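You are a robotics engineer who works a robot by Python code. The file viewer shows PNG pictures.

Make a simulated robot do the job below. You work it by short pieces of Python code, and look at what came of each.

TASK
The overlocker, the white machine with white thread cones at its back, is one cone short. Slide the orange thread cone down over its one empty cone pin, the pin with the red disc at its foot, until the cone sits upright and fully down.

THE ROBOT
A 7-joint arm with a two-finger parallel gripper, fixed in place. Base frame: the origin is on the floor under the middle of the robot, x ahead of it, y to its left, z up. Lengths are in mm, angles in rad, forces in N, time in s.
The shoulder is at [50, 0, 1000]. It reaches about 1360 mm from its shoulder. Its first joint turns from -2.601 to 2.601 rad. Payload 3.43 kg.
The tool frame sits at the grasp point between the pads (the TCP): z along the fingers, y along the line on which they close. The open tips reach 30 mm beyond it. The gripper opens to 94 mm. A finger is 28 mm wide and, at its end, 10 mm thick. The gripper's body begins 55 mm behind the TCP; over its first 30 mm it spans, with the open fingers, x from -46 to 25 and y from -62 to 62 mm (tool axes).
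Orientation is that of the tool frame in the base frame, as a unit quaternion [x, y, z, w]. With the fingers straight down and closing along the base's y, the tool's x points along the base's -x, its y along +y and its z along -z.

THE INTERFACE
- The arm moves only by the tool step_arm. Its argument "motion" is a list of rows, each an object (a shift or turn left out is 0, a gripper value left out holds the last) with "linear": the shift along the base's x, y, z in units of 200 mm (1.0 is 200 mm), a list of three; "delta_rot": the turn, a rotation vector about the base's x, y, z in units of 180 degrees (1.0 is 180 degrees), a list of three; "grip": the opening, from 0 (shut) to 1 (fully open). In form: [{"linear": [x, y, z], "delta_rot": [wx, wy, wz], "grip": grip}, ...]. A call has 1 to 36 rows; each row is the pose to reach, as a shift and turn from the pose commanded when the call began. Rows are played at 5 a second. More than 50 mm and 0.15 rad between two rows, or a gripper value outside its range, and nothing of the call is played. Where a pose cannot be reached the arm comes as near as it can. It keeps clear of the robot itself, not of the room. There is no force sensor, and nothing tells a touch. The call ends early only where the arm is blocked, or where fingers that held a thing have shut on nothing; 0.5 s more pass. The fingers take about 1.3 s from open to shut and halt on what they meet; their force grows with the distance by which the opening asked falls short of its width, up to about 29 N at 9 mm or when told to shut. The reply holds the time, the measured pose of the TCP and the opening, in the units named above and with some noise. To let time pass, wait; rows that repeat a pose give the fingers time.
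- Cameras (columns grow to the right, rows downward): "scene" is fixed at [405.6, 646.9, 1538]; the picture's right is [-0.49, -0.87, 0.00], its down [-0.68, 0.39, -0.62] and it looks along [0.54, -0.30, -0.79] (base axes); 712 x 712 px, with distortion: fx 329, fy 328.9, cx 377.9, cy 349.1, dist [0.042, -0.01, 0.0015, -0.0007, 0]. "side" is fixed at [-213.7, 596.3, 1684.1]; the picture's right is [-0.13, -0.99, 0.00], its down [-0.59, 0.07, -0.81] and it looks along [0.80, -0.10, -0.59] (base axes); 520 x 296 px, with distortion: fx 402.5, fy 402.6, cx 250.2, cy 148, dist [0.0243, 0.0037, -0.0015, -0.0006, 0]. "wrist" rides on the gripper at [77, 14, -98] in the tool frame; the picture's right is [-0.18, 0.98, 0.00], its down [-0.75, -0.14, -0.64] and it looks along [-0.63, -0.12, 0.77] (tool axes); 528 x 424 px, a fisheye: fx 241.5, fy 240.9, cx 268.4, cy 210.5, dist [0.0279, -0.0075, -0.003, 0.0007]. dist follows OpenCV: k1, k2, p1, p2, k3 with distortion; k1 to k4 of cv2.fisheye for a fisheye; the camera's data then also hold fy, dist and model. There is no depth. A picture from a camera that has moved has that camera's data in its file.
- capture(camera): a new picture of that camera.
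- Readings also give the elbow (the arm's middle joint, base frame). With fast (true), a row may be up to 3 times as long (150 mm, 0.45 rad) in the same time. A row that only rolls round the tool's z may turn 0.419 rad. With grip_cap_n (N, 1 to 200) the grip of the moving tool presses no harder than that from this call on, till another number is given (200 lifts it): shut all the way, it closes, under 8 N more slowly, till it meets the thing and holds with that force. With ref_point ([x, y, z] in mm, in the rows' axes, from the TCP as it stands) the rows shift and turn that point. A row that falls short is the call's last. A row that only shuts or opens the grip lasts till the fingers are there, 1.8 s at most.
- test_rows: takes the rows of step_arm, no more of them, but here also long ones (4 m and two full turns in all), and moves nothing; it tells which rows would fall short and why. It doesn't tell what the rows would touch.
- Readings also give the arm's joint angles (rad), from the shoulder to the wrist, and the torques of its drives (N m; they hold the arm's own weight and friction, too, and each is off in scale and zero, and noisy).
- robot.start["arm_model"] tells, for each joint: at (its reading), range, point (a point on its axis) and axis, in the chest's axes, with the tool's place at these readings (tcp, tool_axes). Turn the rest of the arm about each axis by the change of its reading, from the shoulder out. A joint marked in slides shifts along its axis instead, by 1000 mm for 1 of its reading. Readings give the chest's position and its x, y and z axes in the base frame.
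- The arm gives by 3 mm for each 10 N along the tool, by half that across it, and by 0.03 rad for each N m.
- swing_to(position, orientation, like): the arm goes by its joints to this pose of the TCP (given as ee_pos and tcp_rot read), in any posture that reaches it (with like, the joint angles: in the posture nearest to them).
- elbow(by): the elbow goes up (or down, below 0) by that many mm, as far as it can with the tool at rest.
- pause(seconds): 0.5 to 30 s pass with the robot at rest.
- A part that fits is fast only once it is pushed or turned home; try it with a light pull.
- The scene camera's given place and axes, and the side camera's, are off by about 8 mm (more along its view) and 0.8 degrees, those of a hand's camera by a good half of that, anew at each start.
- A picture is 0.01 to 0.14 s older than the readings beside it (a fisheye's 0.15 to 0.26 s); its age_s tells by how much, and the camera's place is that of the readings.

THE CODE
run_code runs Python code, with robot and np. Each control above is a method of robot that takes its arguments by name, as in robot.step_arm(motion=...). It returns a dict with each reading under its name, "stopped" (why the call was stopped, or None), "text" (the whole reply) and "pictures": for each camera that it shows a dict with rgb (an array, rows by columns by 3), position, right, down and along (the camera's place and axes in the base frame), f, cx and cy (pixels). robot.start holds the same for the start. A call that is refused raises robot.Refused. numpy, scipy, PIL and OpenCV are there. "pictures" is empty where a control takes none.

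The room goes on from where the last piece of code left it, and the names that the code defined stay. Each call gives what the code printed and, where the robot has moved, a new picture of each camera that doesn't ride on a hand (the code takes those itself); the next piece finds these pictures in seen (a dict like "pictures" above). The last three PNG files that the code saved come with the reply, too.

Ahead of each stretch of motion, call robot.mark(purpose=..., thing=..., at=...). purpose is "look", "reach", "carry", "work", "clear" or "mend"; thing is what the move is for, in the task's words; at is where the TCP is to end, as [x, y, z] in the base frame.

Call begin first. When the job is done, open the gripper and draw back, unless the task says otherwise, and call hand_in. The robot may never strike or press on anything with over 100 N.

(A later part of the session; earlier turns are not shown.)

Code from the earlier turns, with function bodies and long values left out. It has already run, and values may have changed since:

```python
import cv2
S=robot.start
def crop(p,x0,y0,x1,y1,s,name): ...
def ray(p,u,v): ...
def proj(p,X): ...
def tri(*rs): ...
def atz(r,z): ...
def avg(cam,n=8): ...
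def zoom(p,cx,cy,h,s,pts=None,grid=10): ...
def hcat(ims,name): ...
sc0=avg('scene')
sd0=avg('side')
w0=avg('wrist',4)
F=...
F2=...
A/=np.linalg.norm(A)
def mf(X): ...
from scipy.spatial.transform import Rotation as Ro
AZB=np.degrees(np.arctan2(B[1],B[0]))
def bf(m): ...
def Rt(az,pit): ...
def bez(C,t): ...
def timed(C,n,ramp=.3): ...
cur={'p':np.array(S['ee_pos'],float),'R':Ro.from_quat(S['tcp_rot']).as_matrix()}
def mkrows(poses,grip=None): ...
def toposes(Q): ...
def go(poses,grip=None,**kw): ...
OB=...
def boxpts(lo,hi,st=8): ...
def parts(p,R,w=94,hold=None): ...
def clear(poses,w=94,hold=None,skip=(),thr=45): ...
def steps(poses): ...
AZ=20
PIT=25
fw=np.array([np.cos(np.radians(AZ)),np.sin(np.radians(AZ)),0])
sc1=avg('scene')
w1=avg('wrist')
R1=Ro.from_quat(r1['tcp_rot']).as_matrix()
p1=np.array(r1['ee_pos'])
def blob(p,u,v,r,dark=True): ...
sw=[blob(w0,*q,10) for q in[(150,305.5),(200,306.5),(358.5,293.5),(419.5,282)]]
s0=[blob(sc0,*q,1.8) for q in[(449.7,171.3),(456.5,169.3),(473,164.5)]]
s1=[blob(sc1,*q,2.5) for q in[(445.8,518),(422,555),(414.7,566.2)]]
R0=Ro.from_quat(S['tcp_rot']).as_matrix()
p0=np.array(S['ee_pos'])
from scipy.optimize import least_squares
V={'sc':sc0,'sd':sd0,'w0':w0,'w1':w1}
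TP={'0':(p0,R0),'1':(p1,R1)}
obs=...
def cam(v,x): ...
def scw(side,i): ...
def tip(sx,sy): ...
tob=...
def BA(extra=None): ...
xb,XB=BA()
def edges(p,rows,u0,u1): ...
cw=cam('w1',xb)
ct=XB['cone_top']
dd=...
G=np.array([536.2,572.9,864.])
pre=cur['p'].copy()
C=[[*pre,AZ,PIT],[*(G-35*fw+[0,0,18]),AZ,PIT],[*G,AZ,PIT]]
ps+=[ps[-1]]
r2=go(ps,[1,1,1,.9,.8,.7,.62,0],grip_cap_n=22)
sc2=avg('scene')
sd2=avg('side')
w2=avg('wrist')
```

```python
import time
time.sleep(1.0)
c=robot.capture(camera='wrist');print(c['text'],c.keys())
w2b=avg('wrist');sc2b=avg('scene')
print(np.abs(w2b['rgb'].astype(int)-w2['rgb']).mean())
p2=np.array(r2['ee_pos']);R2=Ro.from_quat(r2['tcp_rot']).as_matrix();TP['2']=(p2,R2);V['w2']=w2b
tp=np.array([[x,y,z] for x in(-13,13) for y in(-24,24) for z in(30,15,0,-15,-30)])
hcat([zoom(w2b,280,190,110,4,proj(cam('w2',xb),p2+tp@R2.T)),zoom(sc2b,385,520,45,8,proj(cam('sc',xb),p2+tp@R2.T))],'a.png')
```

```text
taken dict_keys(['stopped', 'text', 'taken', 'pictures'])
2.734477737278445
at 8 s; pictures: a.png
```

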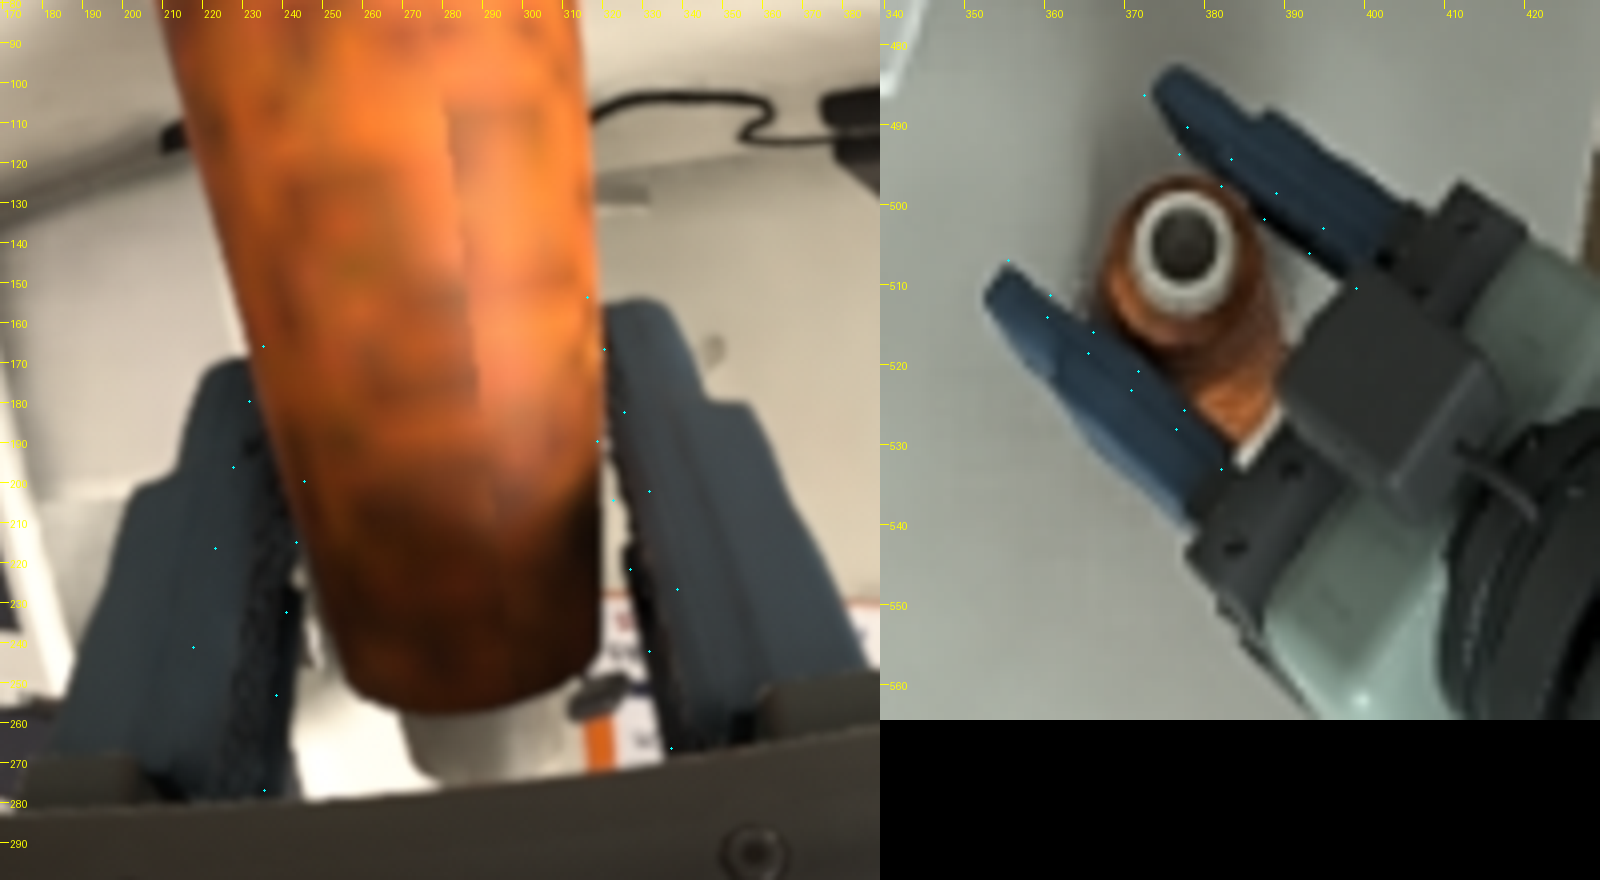

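```python
r=robot.pause(seconds=0.5);print(r['text'])
w2c=avg('wrist');sc2c=avg('scene')
hcat([zoom(w2c,280,150,140,3),zoom(sc2c,385,520,45,8)],'a.png')
print(blob(sc2c,377.5,504.8,5.2))
```

```text
time_s: 8.3
ee_pos: [536.9, 573.0, 864.1]
tcp_rot: [-0.146, 0.83, 0.093, 0.53]
width: 48.3
joint angles: [-1.016, 1.485, 0.031, 0.072, -1.002, -0.728, 1.182]
joint torques: [-1.0, 20.25, -2.0, -4.49, -0.86, 0.87, 0.46]
elbow: [312.4, 425.7, 955.9]
chest position: [1.7, -0.1, 999.6]
chest axes: [[1.0, 0.0, 0.0], [0.0, 1.0, 0.0], [0.0, 0.0, 1.0]]
(np.float64(377.56), np.float64(505.5))
at 8 s; pictures: scene, side, a.png
```

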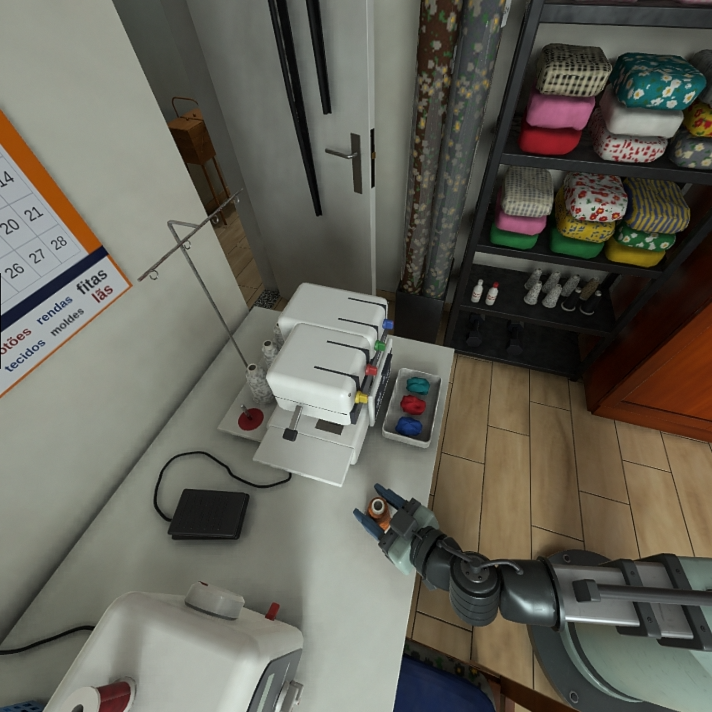

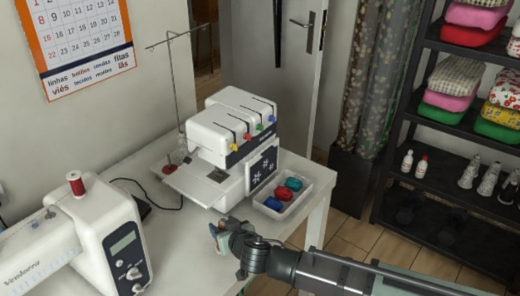

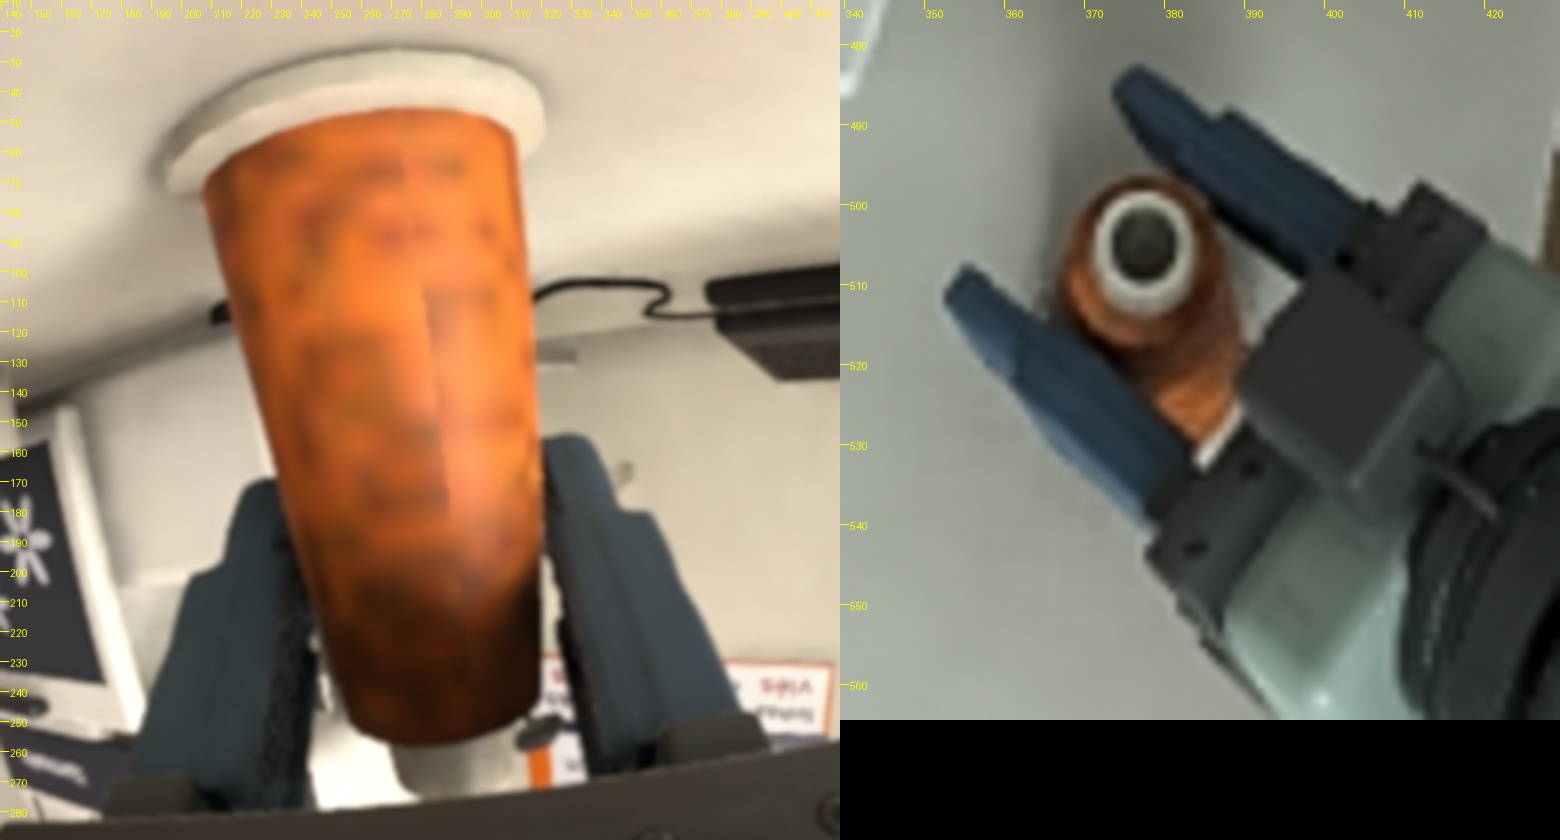

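```python
V['w2']=w2c
cw=cam('w2',xb)
def conefit(p,cw,pt,R,rows=range(85,150,6)):
    out=[]
    for v,a,b in edges(p,rows,195,335):
        rr=[]
        for u in(a,b):
            o,d=ray(cw,u,v);dd=(pt-o)[:2];h=d[:2]/np.linalg.norm(d[:2]);rr+=[h[0]*dd[1]-h[1]*dd[0],o[2]+d[2]/np.linalg.norm(d[:2])*(h@dd)-pt[2]]
        out.append([v,a,b]+rr)
    return np.array(out)
print(conefit(w2c,cw,p2,R2).round(1))
def ring(c,r,n=48): an=np.linspace(0,2*np.pi,n,endpoint=False);return c+np.c_[r*np.cos(an),r*np.sin(an),0*an]
cm=np.concatenate([ring(np.array([0,0,h]),r) for h,r in[(-81.5,30.3),(-76.5,30.3),(-76.5,25),(17,17),(31.5,11)]])
zoom(w2c,270,150,140,3,proj(cw,cm+[536.2,573,864.1])).save('a.png')
OB.update({'lever':([10,-178,970],[77,-152,1003]),'head':([-130,-270,948],[16,-103,1072]),'ext':([20,-268,872],[99,-76,884]),'base':([-240,-272,783],[28,-72,884]),'white':([-240,-27,820],[-43,33,936]),'bar':([-230,-2,1234],[22,12,1258]),'mast':([-118,52,820],[-106,68,1258]),'pin':([-6,-3,820],[4,7,886]),'table':([-380,-436,750],[900,200,783]),'wheel':([282,-215,970],[315,-135,1060]),'m2':([303,-310,783],[720,-85,1082]),'plate':([-250,-75,808],[42,66,822]),'pedal':([125,-95,783],[265,70,828])})
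PIN=XB['pin_top'].copy();AZ2=AZB-85
H=np.array([PIN[0],PIN[1],987.])
for z1,z2,a1,a2,y1,y2 in[(1090,1090,140,135,20,45),(1120,1100,140,130,22,45),(1150,1120,135,120,25,50)]:
    C=[[*G,AZ,PIT],[*(G+[0,0,130]),AZ,PIT],[*bf([a1,-300,z1]),AZB-24.5,PIT],[*bf([a1+20,-130,z1]),AZB-y1-5,PIT],[*bf([a2,0,z2]),AZB-y2,PIT],[*(H+[0,0,70]+A*25),AZ2,PIT],[*H,AZ2,PIT]]
    Q=timed(C,40);print(z1);clear(toposes(Q),48,81.5,skip=('cone','table'),thr=60)
print(np.c_[mf(Q[:,:3]),Q[:,3:]].round(0)[::2])
```

```text
[[ 85.  209.7 314.3  24.  -67.2 -25.7 -58.8]
 [ 91.  211.1 314.9  23.8 -64.1 -25.4 -55.8]
 [ 97.  212.7 315.4  23.5 -61.  -25.2 -52.9]
 [103.  214.4 315.9  23.1 -57.9 -25.  -50. ]
 [109.  214.9 321.1  23.4 -54.9 -26.9 -46.7]
 [115.  216.1 316.7  23.2 -51.9 -24.5 -44.2]
 [121.  219.6 316.8  22.  -48.7 -24.  -41.4]
 [127.  220.7 317.   22.  -45.7 -23.7 -38.5]
 [133.  222.3 317.8  21.7 -42.7 -23.7 -35.6]
 [139.  223.9 317.9  21.5 -39.7 -23.4 -32.8]
 [145.  225.6 318.1  21.2 -36.7 -23.1 -29.9]]
1090
boom length 602 1087 [(('held', 'white'), (12, 39)), (('held', 'pin'), (20, 39)), (('held', 'lever'), (22, 20)), (('held', 'ext'), (27, 9)), (('cam', 'wheel'), (29, 22)), (('boom', 'wheel'), (30, 28)), (('fing', 'white'), (32, 39)), (('boom', 'm2'), (36, 25)), (('wrist', 'm2'), (36, 28)), (('boom', 'lever'), (37, 39)), (('fing', 'ext'), (39, 3)), (('fing', 'lever'), (42, 18)), (('wrist', 'wheel'), (42, 29)), (('gbody', 'head'), (42, 39)), (('neck', 'm2'), (44, 26)), (('fing', 'head'), (46, 24)), (('gbody', 'wheel'), (47, 19)), (('held', 'base'), (49, 39)), (('cam', 'm2'), (50, 22)), (('neck', 'wheel'), (54, 25)), (('gbody', 'm2'), (56, 18)), (('wrist', 'spool'), (58, 25))]
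1120
boom length 602 1087 [(('held', 'white'), (12, 39)), (('held', 'pin'), (20, 39)), (('held', 'lever'), (22, 20)), (('cam', 'wheel'), (29, 22)), (('held', 'ext'), (30, 9)), (('fing', 'white'), (32, 39)), (('boom', 'wheel'), (34, 29)), (('boom', 'lever'), (37, 39)), (('fing', 'ext'), (39, 3)), (('boom', 'm2'), (40, 26)), (('wrist', 'm2'), (41, 29)), (('gbody', 'head'), (42, 39)), (('fing', 'head'), (46, 25)), (('wrist', 'wheel'), (46, 30)), (('held', 'base'), (49, 39)), (('cam', 'm2'), (50, 21)), (('neck', 'm2'), (52, 28)), (('fing', 'lever'), (59, 18))]
1150
boom length 602 1087 [(('held', 'white'), (12, 39)), (('held', 'pin'), (20, 39)), (('held', 'lever'), (30, 18)), (('fing', 'white'), (32, 39)), (('held', 'ext'), (33, 9)), (('cam', 'wheel'), (33, 23)), (('boom', 'lever'), (37, 39)), (('fing', 'ext'), (39, 3)), (('boom', 'wheel'), (39, 30)), (('gbody', 'head'), (42, 39)), (('fing', 'head'), (44, 25)), (('boom', 'm2'), (46, 28)), (('wrist', 'm2'), (48, 29)), (('held', 'base'), (49, 39)), (('wrist', 'wheel'), (50, 31)), (('cam', 'm2'), (52, 22)), (('held', 'head'), (59, 25))]
[[ 112. -341.  865.   20.   25.]
 [ 112. -341.  877.   20.   25.]
 [ 113. -340.  898.   20.   25.]
 [ 114. -336.  928.   20.   25.]
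 [ 117. -328.  964.   20.   25.]
 [ 120. -313. 1003.   19.   25.]
 [ 124. -291. 1039.   18.   25.]
 [ 127. -262. 1069.   17.   25.]
 [ 129. -227. 1091.   14.   25.]
 [ 127. -188. 1106.   10.   25.]
 [ 123. -149. 1112.    6.   25.]
 [ 115. -112. 1112.    0.   25.]
 [ 103.  -79. 1106.   -6.   25.]
 [  87.  -50. 1094.  -13.   25.]
 [  69.  -27. 1078.  -21.   25.]
 [  48.  -11. 1058.  -28.   25.]
 [  29.   -2. 1037.  -34.   25.]
 [  14.    1. 1016.  -38.   25.]
 [   3.    2.  998.  -40.   25.]
 [  -1.    2.  988.  -41.   25.]]
at 8 s; pictures: a.png
```

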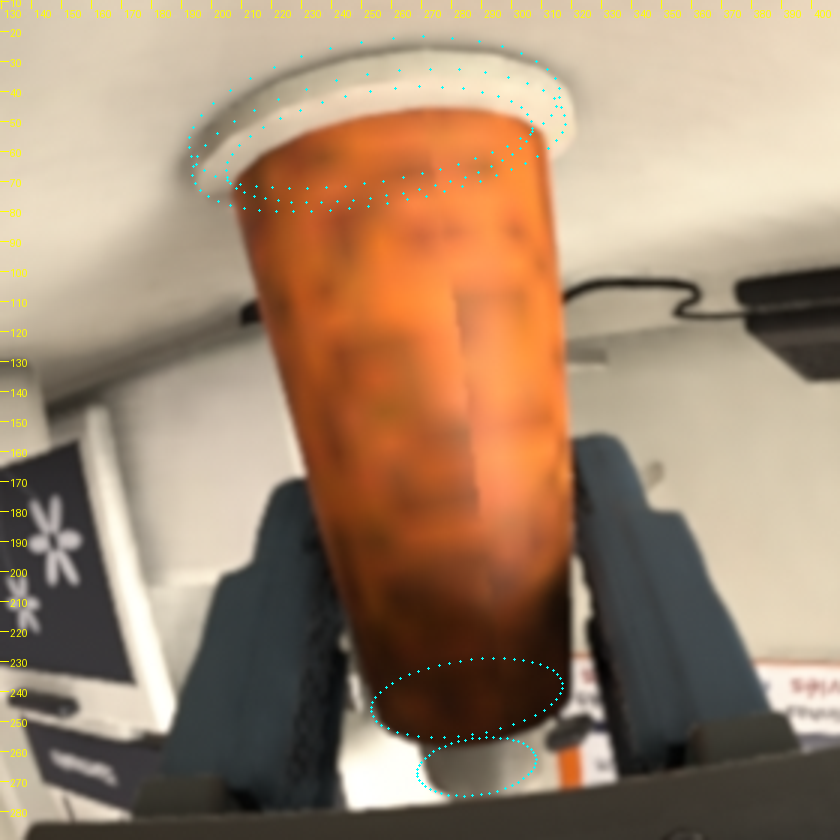

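```python
AZ2=AZB-87
H=np.array([PIN[0],PIN[1],980.])
z1,z2,a1,a2,y1,y2=1160,1125,135,120,25,50
C=[[*G,AZ,PIT],[*(G+[0,0,140]),AZ,PIT],[*bf([a1,-300,z1]),AZB-24.5,PIT],[*bf([a1+20,-130,z1]),AZB-y1-5,PIT],[*bf([a2,0,z2]),AZB-y2,PIT],[*(H+[0,0,75]+A*25),AZ2,PIT],[*H,AZ2,PIT]]
ps=toposes(timed(C,26,.35));steps(ps);clear(ps,48,80,skip=('cone','table'))
t=robot.test_rows(motion=mkrows(ps))['text'];print(t)
if 'every row' in t:
    robot.mark(purpose='carry',thing='orange thread cone',at=H.tolist())
    r3=go(ps)
    time.sleep(.5)
    sc3=avg('scene');sd3=avg('side');w3=avg('wrist')
    crop(w3,0,0,528,424,2,'a.png')
    hcat([zoom(sc3,235,395,45,9),zoom(sd3,165,145,40,9)],'b.png')
```

```text
max step 35.1 0.10811881212641343
boom length 602 1093 [(('held', 'white'), (12, 25)), (('held', 'pin'), (14, 25)), (('fing', 'white'), (27, 25)), (('held', 'ext'), (34, 5)), (('cam', 'wheel'), (35, 15)), (('boom', 'lever'), (35, 25)), (('boom', 'wheel'), (37, 19)), (('held', 'lever'), (38, 11)), (('fing', 'ext'), (39, 0)), (('gbody', 'head'), (43, 25)), (('fing', 'head'), (45, 16))]
every row is in reach
time_s: 11.1
ee_pos: [587.8, 644.3, 1082.1]
tcp_rot: [-0.117, 0.835, 0.076, 0.532]
width: 7.8
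joint angles: [-1.021, 1.806, 0.089, 0.127, -0.824, -0.986, 0.909]
joint torques: [-1.51, 23.22, 10.21, 4.18, -0.85, 1.02, 0.46]
elbow: [363.6, 512.5, 1143.2]
joints allow a turn about the tool's z of: [2.094, -3.84]
chest position: [1.7, -0.1, 999.6]
chest axes: [[1.0, 0.0, 0.0], [0.0, 1.0, 0.0], [0.0, 0.0, 1.0]]
stopped in row 11: the held thing left the tool; the commanded pose is now the measured one
stopped stopped in row 11: the held thing left the tool; the commanded pose is now the measured one err [-272.7  -88.4  102.1] [ 0.14 -0.06 58.55]
at 11 s; pictures: scene, side, a.png, b.png
```

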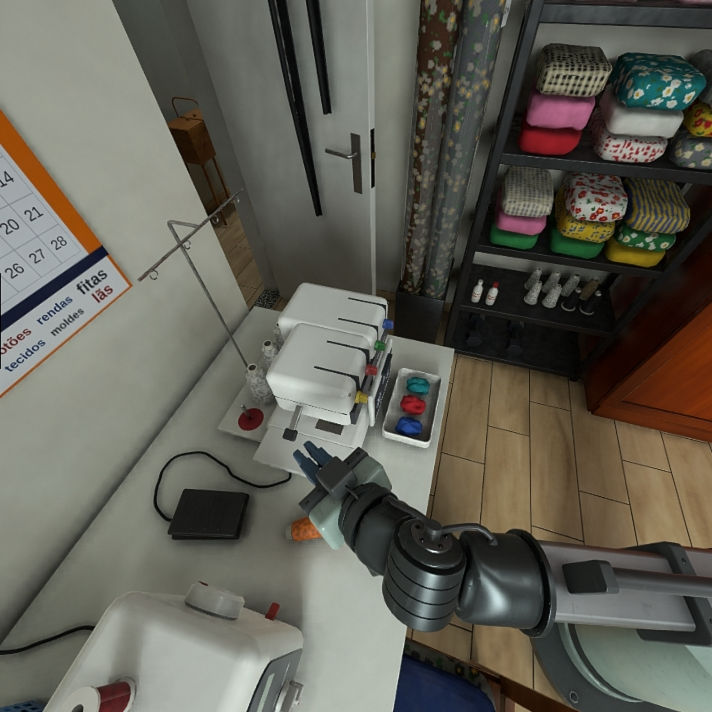

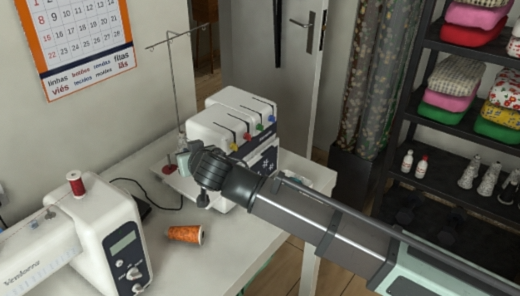

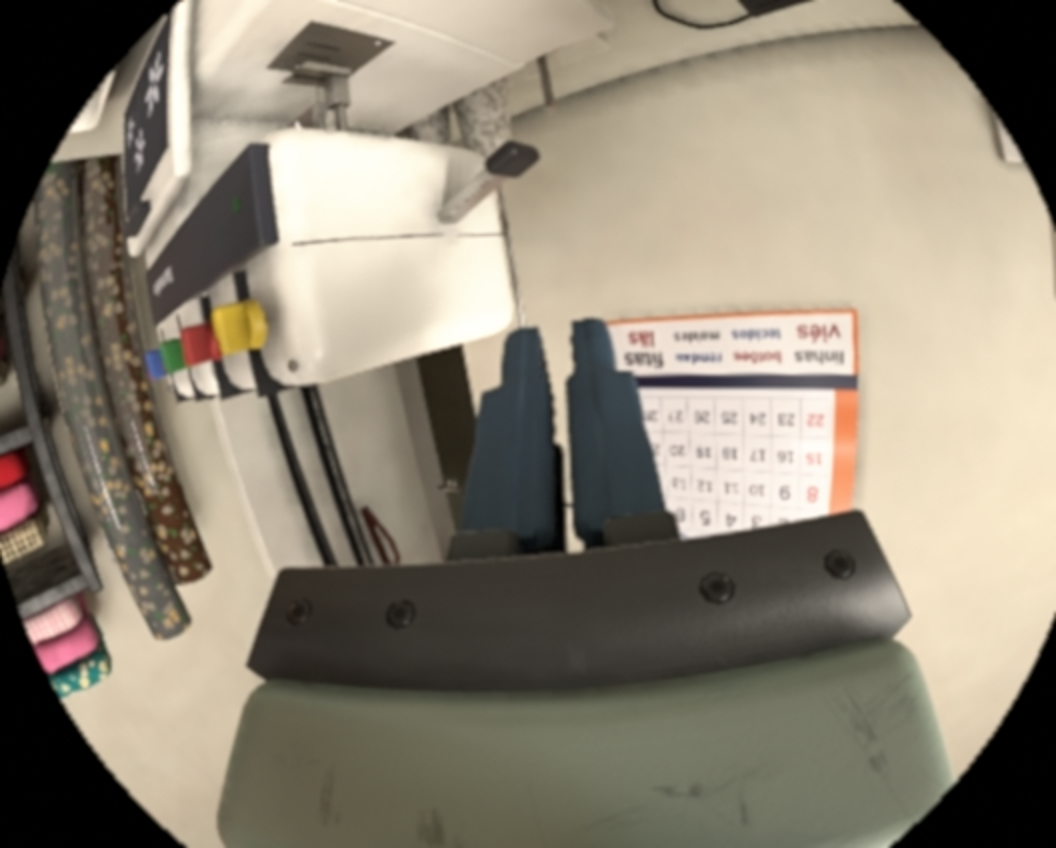

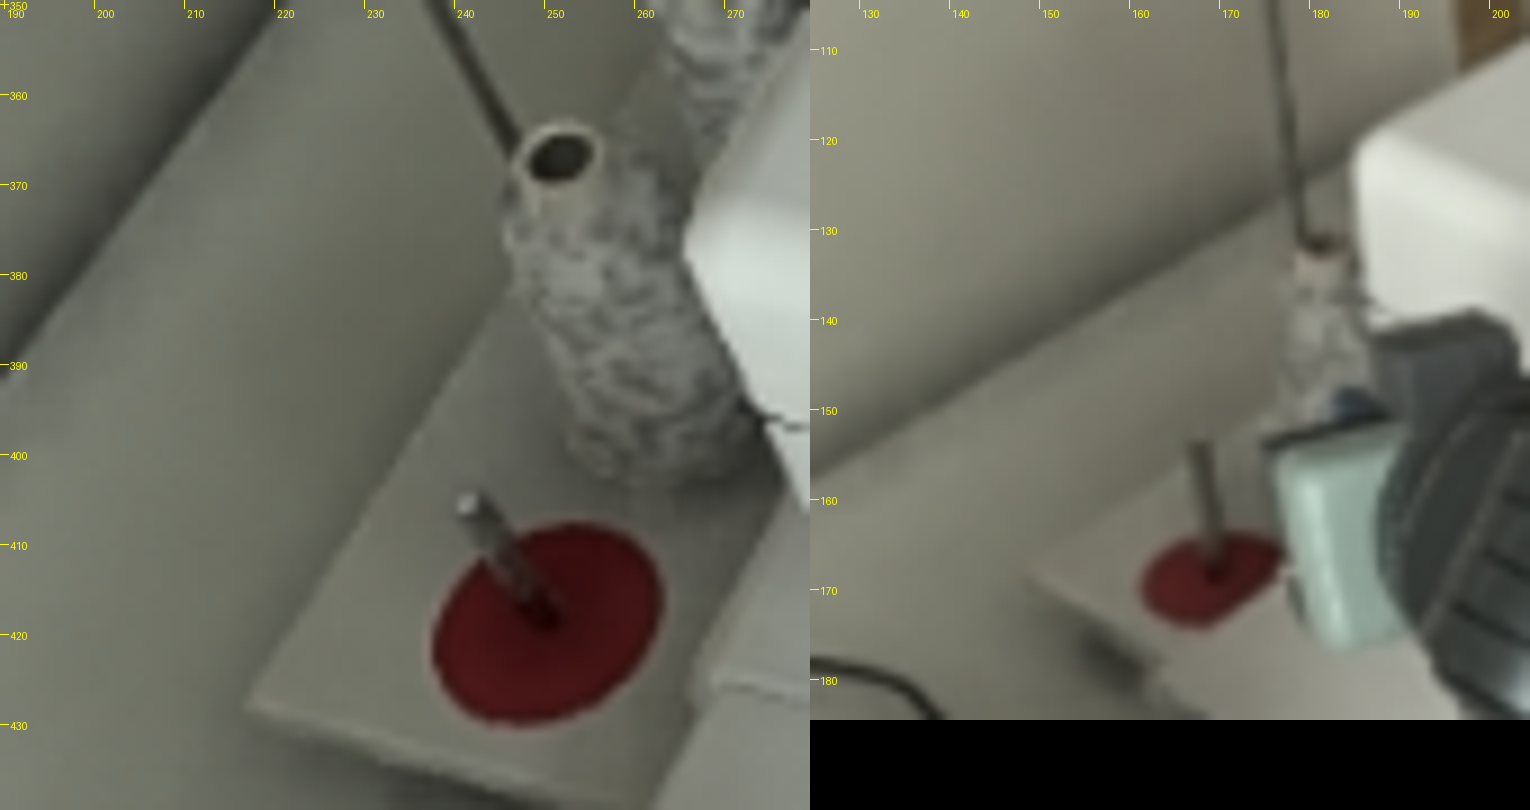

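```python
p3=np.array(r3['ee_pos']);R3=Ro.from_quat(r3['tcp_rot']).as_matrix();cur['p'],cur['R']=p3.copy(),R3.copy()
sc3b=avg('scene');sd3b=avg('side');w3=avg('wrist')
hcat([zoom(sc3,310,530,30,12),zoom(sd3,186,235,30,12)],'a.png')
hcat([zoom(sc3b,310,530,30,12),zoom(sd3b,186,235,30,12)],'b.png')
TP['3']=(p3,R3);V['w3']=w3
cw=cam('w3',xb)
pp=proj(cw,np.array(list(XB.values())))
hcat([zoom(w3,275,50,50,8,pp),zoom(w3,125,165,50,8,pp)],'c.png')
```

```text
at 11 s; pictures: a.png, b.png, c.png
```

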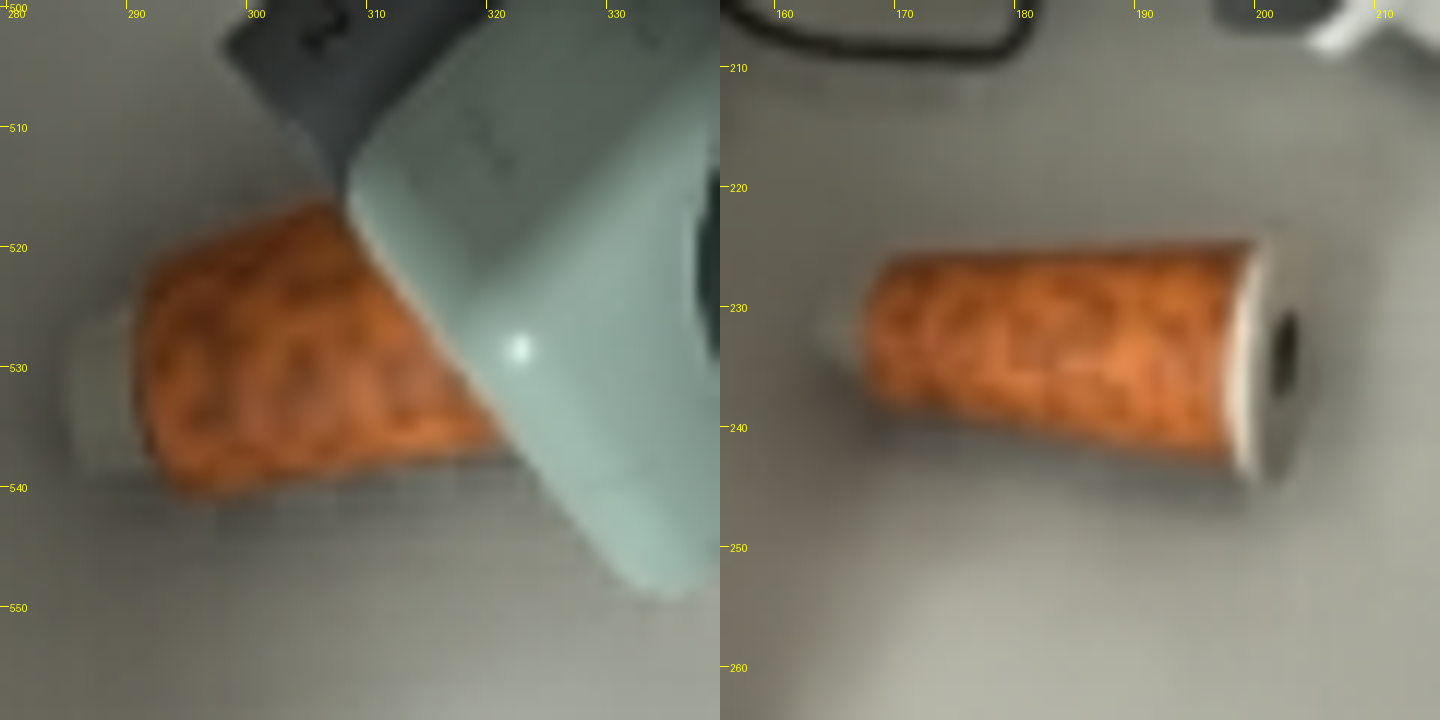

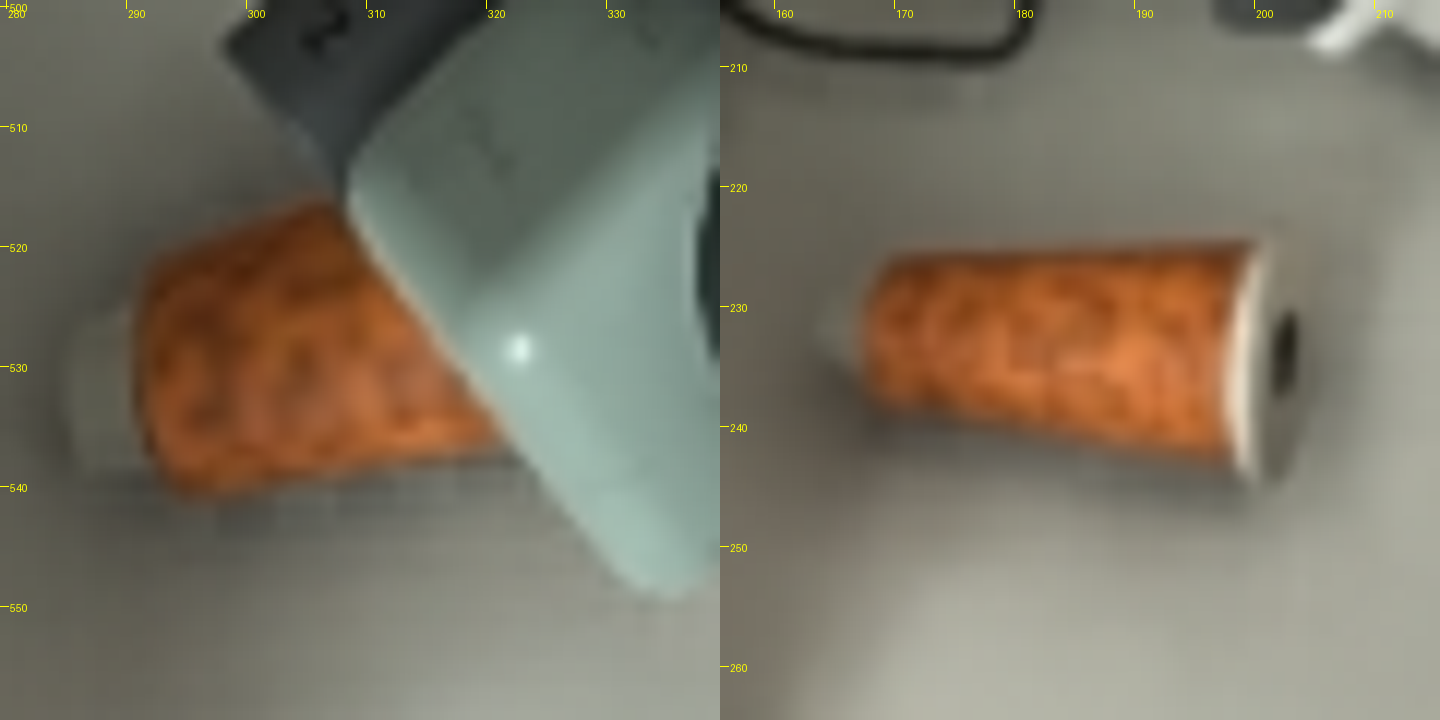

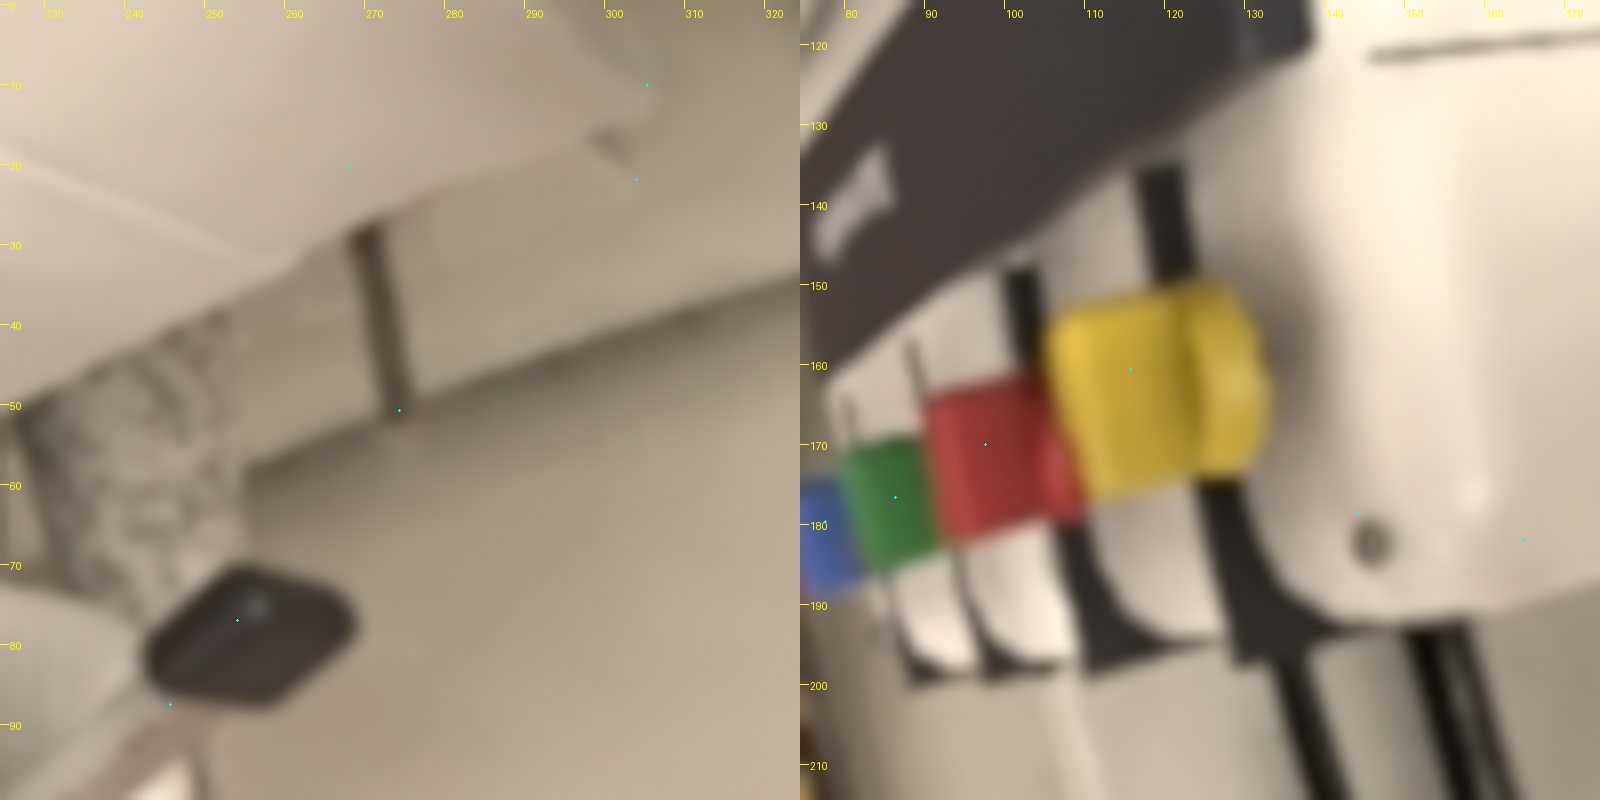

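```python
obs+=[('pin_top','w3',(274.7,52.3),.7),('lever','w3',(255.8,79),1.5),('screw','w3',(146,182.3),.5),('yellow','w3',(118,163.5),3),('ext_c1','w3',(306.7,12),1.5)]
print(blob(w2c,481,284.5,3),proj(cam('w2',xb),XB['mark']))
obs+=[('mark','w2',blob(w2c,481,284.5,3),1)]
for t,im in(('2',sc2c),('3',sc3b)):
    for i in(0,2,3):
        q=proj(cam('sc',xb),TP[t][0]+TP[t][1]@scw(-1,i)(xb[18:24]))[0];b=blob(im,*q,2.5);print(t,i,q.round(1),b)
        if np.hypot(*(q-b))<2: tob.append((scw(-1,i),'sc',t,b,.4))
xb,XB=BA()
for k in('pin_top','pin_base','cone_top','white1','lever','ext_c1','ext_c2'):print(k,XB[k].round(1),mf(XB[k]).round(1))
cs,cd=cam('sc',xb),cam('sd',xb)
def axv(az,el): az,el=np.radians([az,el]);return np.array([np.cos(az)*np.cos(el),np.sin(az)*np.cos(el),np.sin(el)])
def ring3(c,ax,r,n=48):
    u=np.cross(ax,[1,0.1,0.03]);u/=np.linalg.norm(u);v=np.cross(ax,u);an=np.linspace(0,2*np.pi,n,endpoint=False)
    return c+r*(np.outer(np.cos(an),u)+np.outer(np.sin(an),v))
def hulld(c,rings,pts):
    h=cv2.convexHull(proj(c,np.concatenate(rings)).astype(np.float32))[:,0].astype(float)
    e=np.roll(h,-1,0)-h;n=np.c_[e[:,1],-e[:,0]];n/=np.linalg.norm(n,axis=1)[:,None]
    if ((h.mean(0)-h)*n).sum()>0:n=-n
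    return np.array([((np.array(q)-h)*n).sum(1).max() for q in pts])
def res(x):
    c=x[:3];ax=axv(*x[3:5]);th=[ring3(c+5*ax,ax,25),ring3(c+97.5*ax,ax,17.3)]
    return np.r_[hulld(cs,th,[(294,520.2),(300,517.6),(305,515.6),(290.5,529),(290.7,533),(298,541.3),(305,540),(312,538.5),(319,537.3)]),
     hulld(cd,th,[(172,225.5),(180,225.2),(190,224.7),(197,224.4),(167,233),(172,239.1),(180,240.4),(190,242.2),(196,243.1)]),proj(cd,c)[0]-(202.6,233.9)]
s=least_squares(res,[560,630,813,75,-5],diff_step=1e-3);L0=s.x;print(L0.round(1),s.fun.round(1))
ax=axv(*L0[3:5]);print(mf(L0[:3]),mf(L0[:3]+97.5*ax),mf(L0[:3]+111*ax))
def cmodel(c,ax): return np.concatenate([ring3(c+h*ax,ax,r) for h,r in[(0,30.3),(0,9),(5,30.3),(5,25),(97.5,17.3),(111,11)]])
m=cmodel(L0[:3],ax)
hcat([zoom(sc3b,310,530,30,12,proj(cs,m)),zoom(sd3b,186,235,30,12,proj(cd,m))],'a.png')
hcat([zoom(w3,280,215,70,6),zoom(sc3b,320,465,35,12)],'b.png')
```

```text
(np.float64(480.73), np.float64(284.35)) [[479.51441359 282.83220208]]
2 0 [412.8 503.4] (np.float64(412.8), np.float64(503.05))
2 2 [390.8 533.5] (np.float64(390.86), np.float64(533.03))
2 3 [384.  542.9] (np.float64(383.95), np.float64(543.03))
3 0 [356.8 453.1] (np.float64(357.9), np.float64(452.71))
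3 2 [318.7 489.8] (np.float64(319.62), np.float64(489.91))
3 3 [306.5 501.6] (np.float64(306.91), np.float64(501.91))
cost 29.750027296419564 214
[[ -0.23  -0.48  -1.26  -0.09   0.13   0.16]
 [ -2.46   3.48   1.41  -0.12   0.22  -0.09]
 [  2.95  -4.1    0.99   0.8   -0.3   -0.24]
 [ 24.43  21.5   39.22 -66.26  12.93  28.73]]
out screw w1 [0.9 1.4]
[('w1', '1', [-0.3, 0.1]), ('w1', '1', [0.2, 0.4]), ('w1', '1', [0.0, 0.0]), ('w1', '1', [-0.2, -0.7]), ('sc', '0', [-0.1, -0.2]), ('sc', '0', [-0.0, 0.2]), ('sc', '0', [0.2, 0.3]), ('sc', '1', [0.1, -0.1]), ('sc', '1', [0.2, -0.1]), ('sc', '1', [0.0, 0.0]), ('w1', '1', [1.6, -0.3]), ('w1', '1', [-1.6, 0.6]), ('w1', '1', [1.6, 1.4]), ('w1', '1', [-1.8, 1.0]), ('sc', '1', [-0.8, 0.4]), ('sc', '1', [0.1, -1.1]), ('sd', '1', [0.0, 0.1]), ('sd', '1', [-0.3, 0.2]), ('sd', '0', [0.6, -0.6]), ('sd', '0', [0.0, -0.3]), ('sc', '2', [0.2, 0.1]), ('sc', '2', [0.0, 0.3]), ('sc', '2', [0.0, -0.2]), ('sc', '3', [-0.3, 0.4]), ('sc', '3', [-0.3, 0.1]), ('sc', '3', [0.1, -0.0])]
pin_top [859.  732.8 886.6] [ -0.1   1.3 886.6]
pin_base [859.  732.8 823.3] [ -0.1   1.3 823.3]
cone_top [535.3 572.7 895.7] [ 112.6 -341.8  895.7]
white1 [910.8 682.5 933.3] [-72.3   3.  933.3]
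lever [694.8 661.6 981.8] [  64.2 -165.8  981.8]
ext_c1 [732.5 745.6 881.8] [ 97.7 -80.  881.8]
ext_c2 [600.2 614.5 881.4] [  96.9 -266.2  881.4]
[566.  635.1 812.4  73.8  -4.1] [ 0.5  0.8  0.9  0.   0.1  0.5  0.5  0.3  0.4  0.1  0.2  0.5  0.7 -0.3
  0.5  0.5  0.6  0.6 -0.8  0.2]
[ 135.53484846 -276.14622187  812.37602817] [ 183.19673921 -191.37030802  805.4739559 ] [ 189.79607793 -179.63210457  804.51828436]
at 11 s; pictures: a.png, b.png
```

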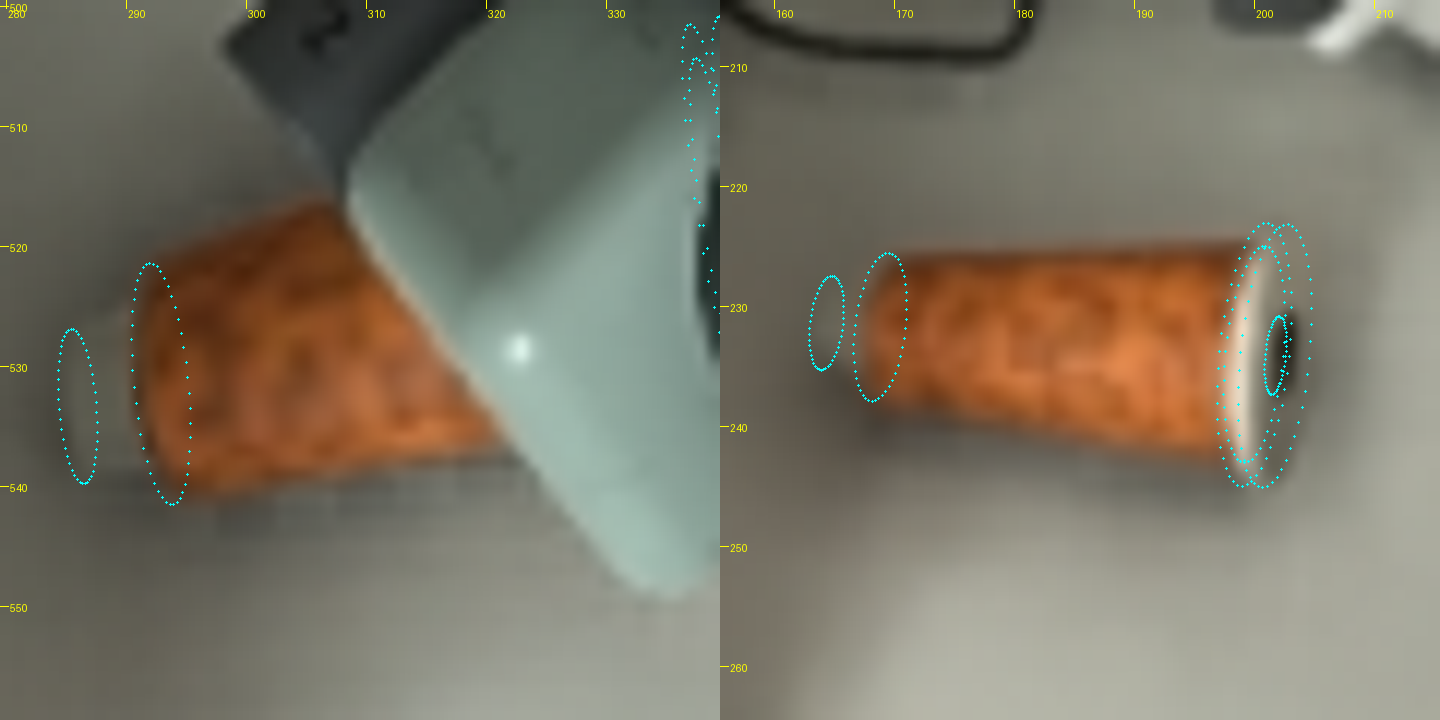

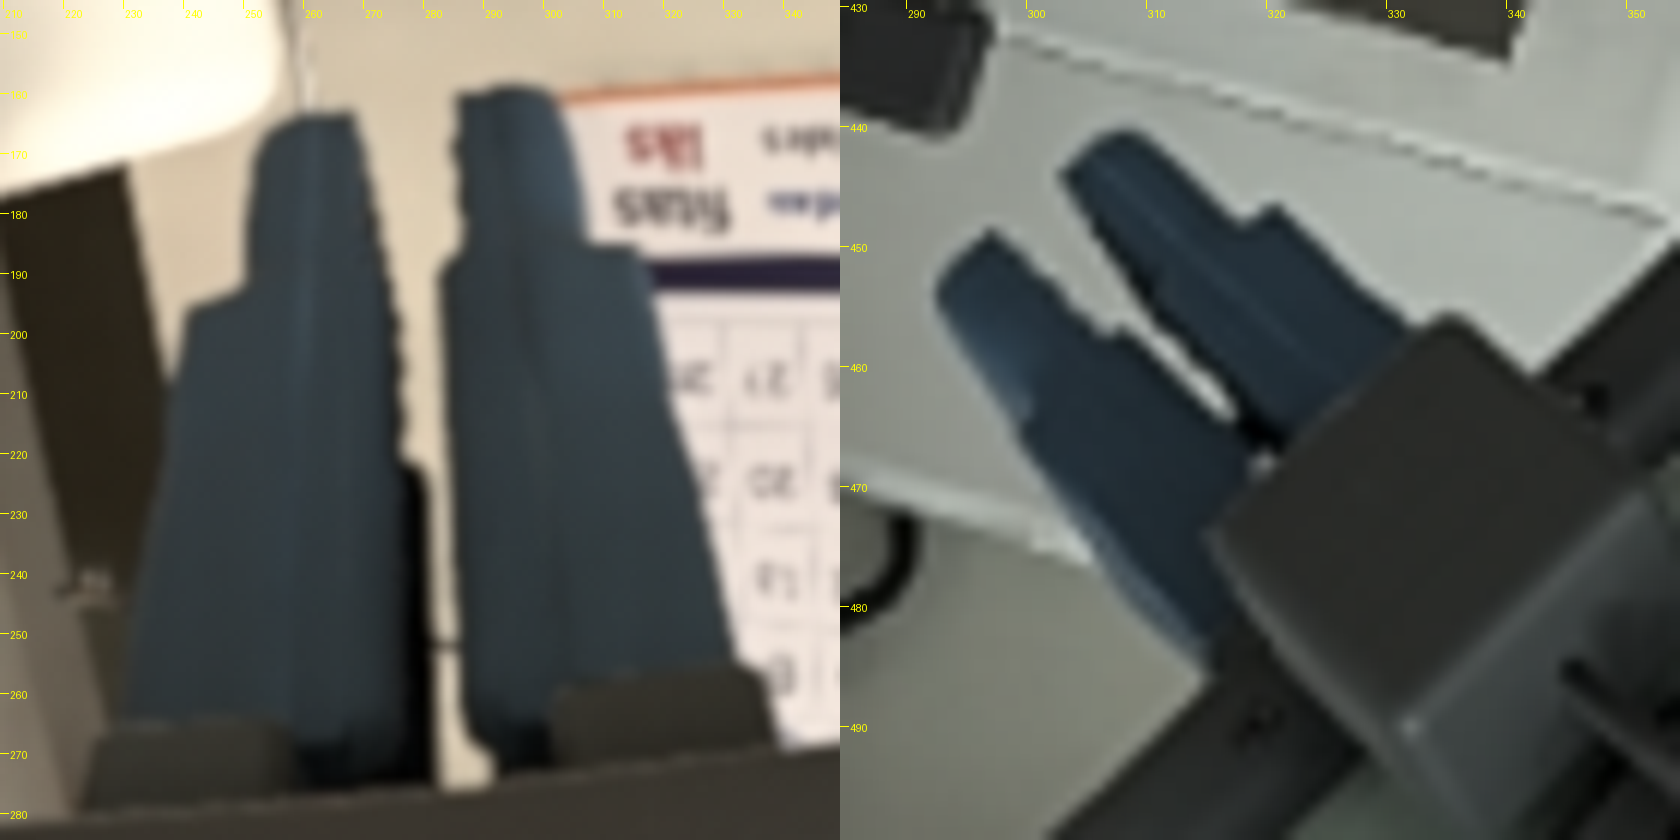

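```python
def br(p,g=.5): q=dict(p);q['rgb']=(255*(p['rgb']/255.)**g).astype(np.uint8);return q
def st(p,k=2.5): q=dict(p);q['rgb']=np.clip(p['rgb']*float(k),0,255).astype(np.uint8);return q
hcat([zoom(st(w0,1.8),180,230,60,7),zoom(st(w0,1.8),400,210,60,7)],'a.png')
hcat([zoom(st(w2c),220,225,60,7),zoom(st(w2c),350,215,60,7)],'b.png')
hcat([zoom(st(w3),280,215,70,6),zoom(st(sc3b),320,465,35,12)],'c.png')
```

```text
at 11 s; pictures: a.png, b.png, c.png
```

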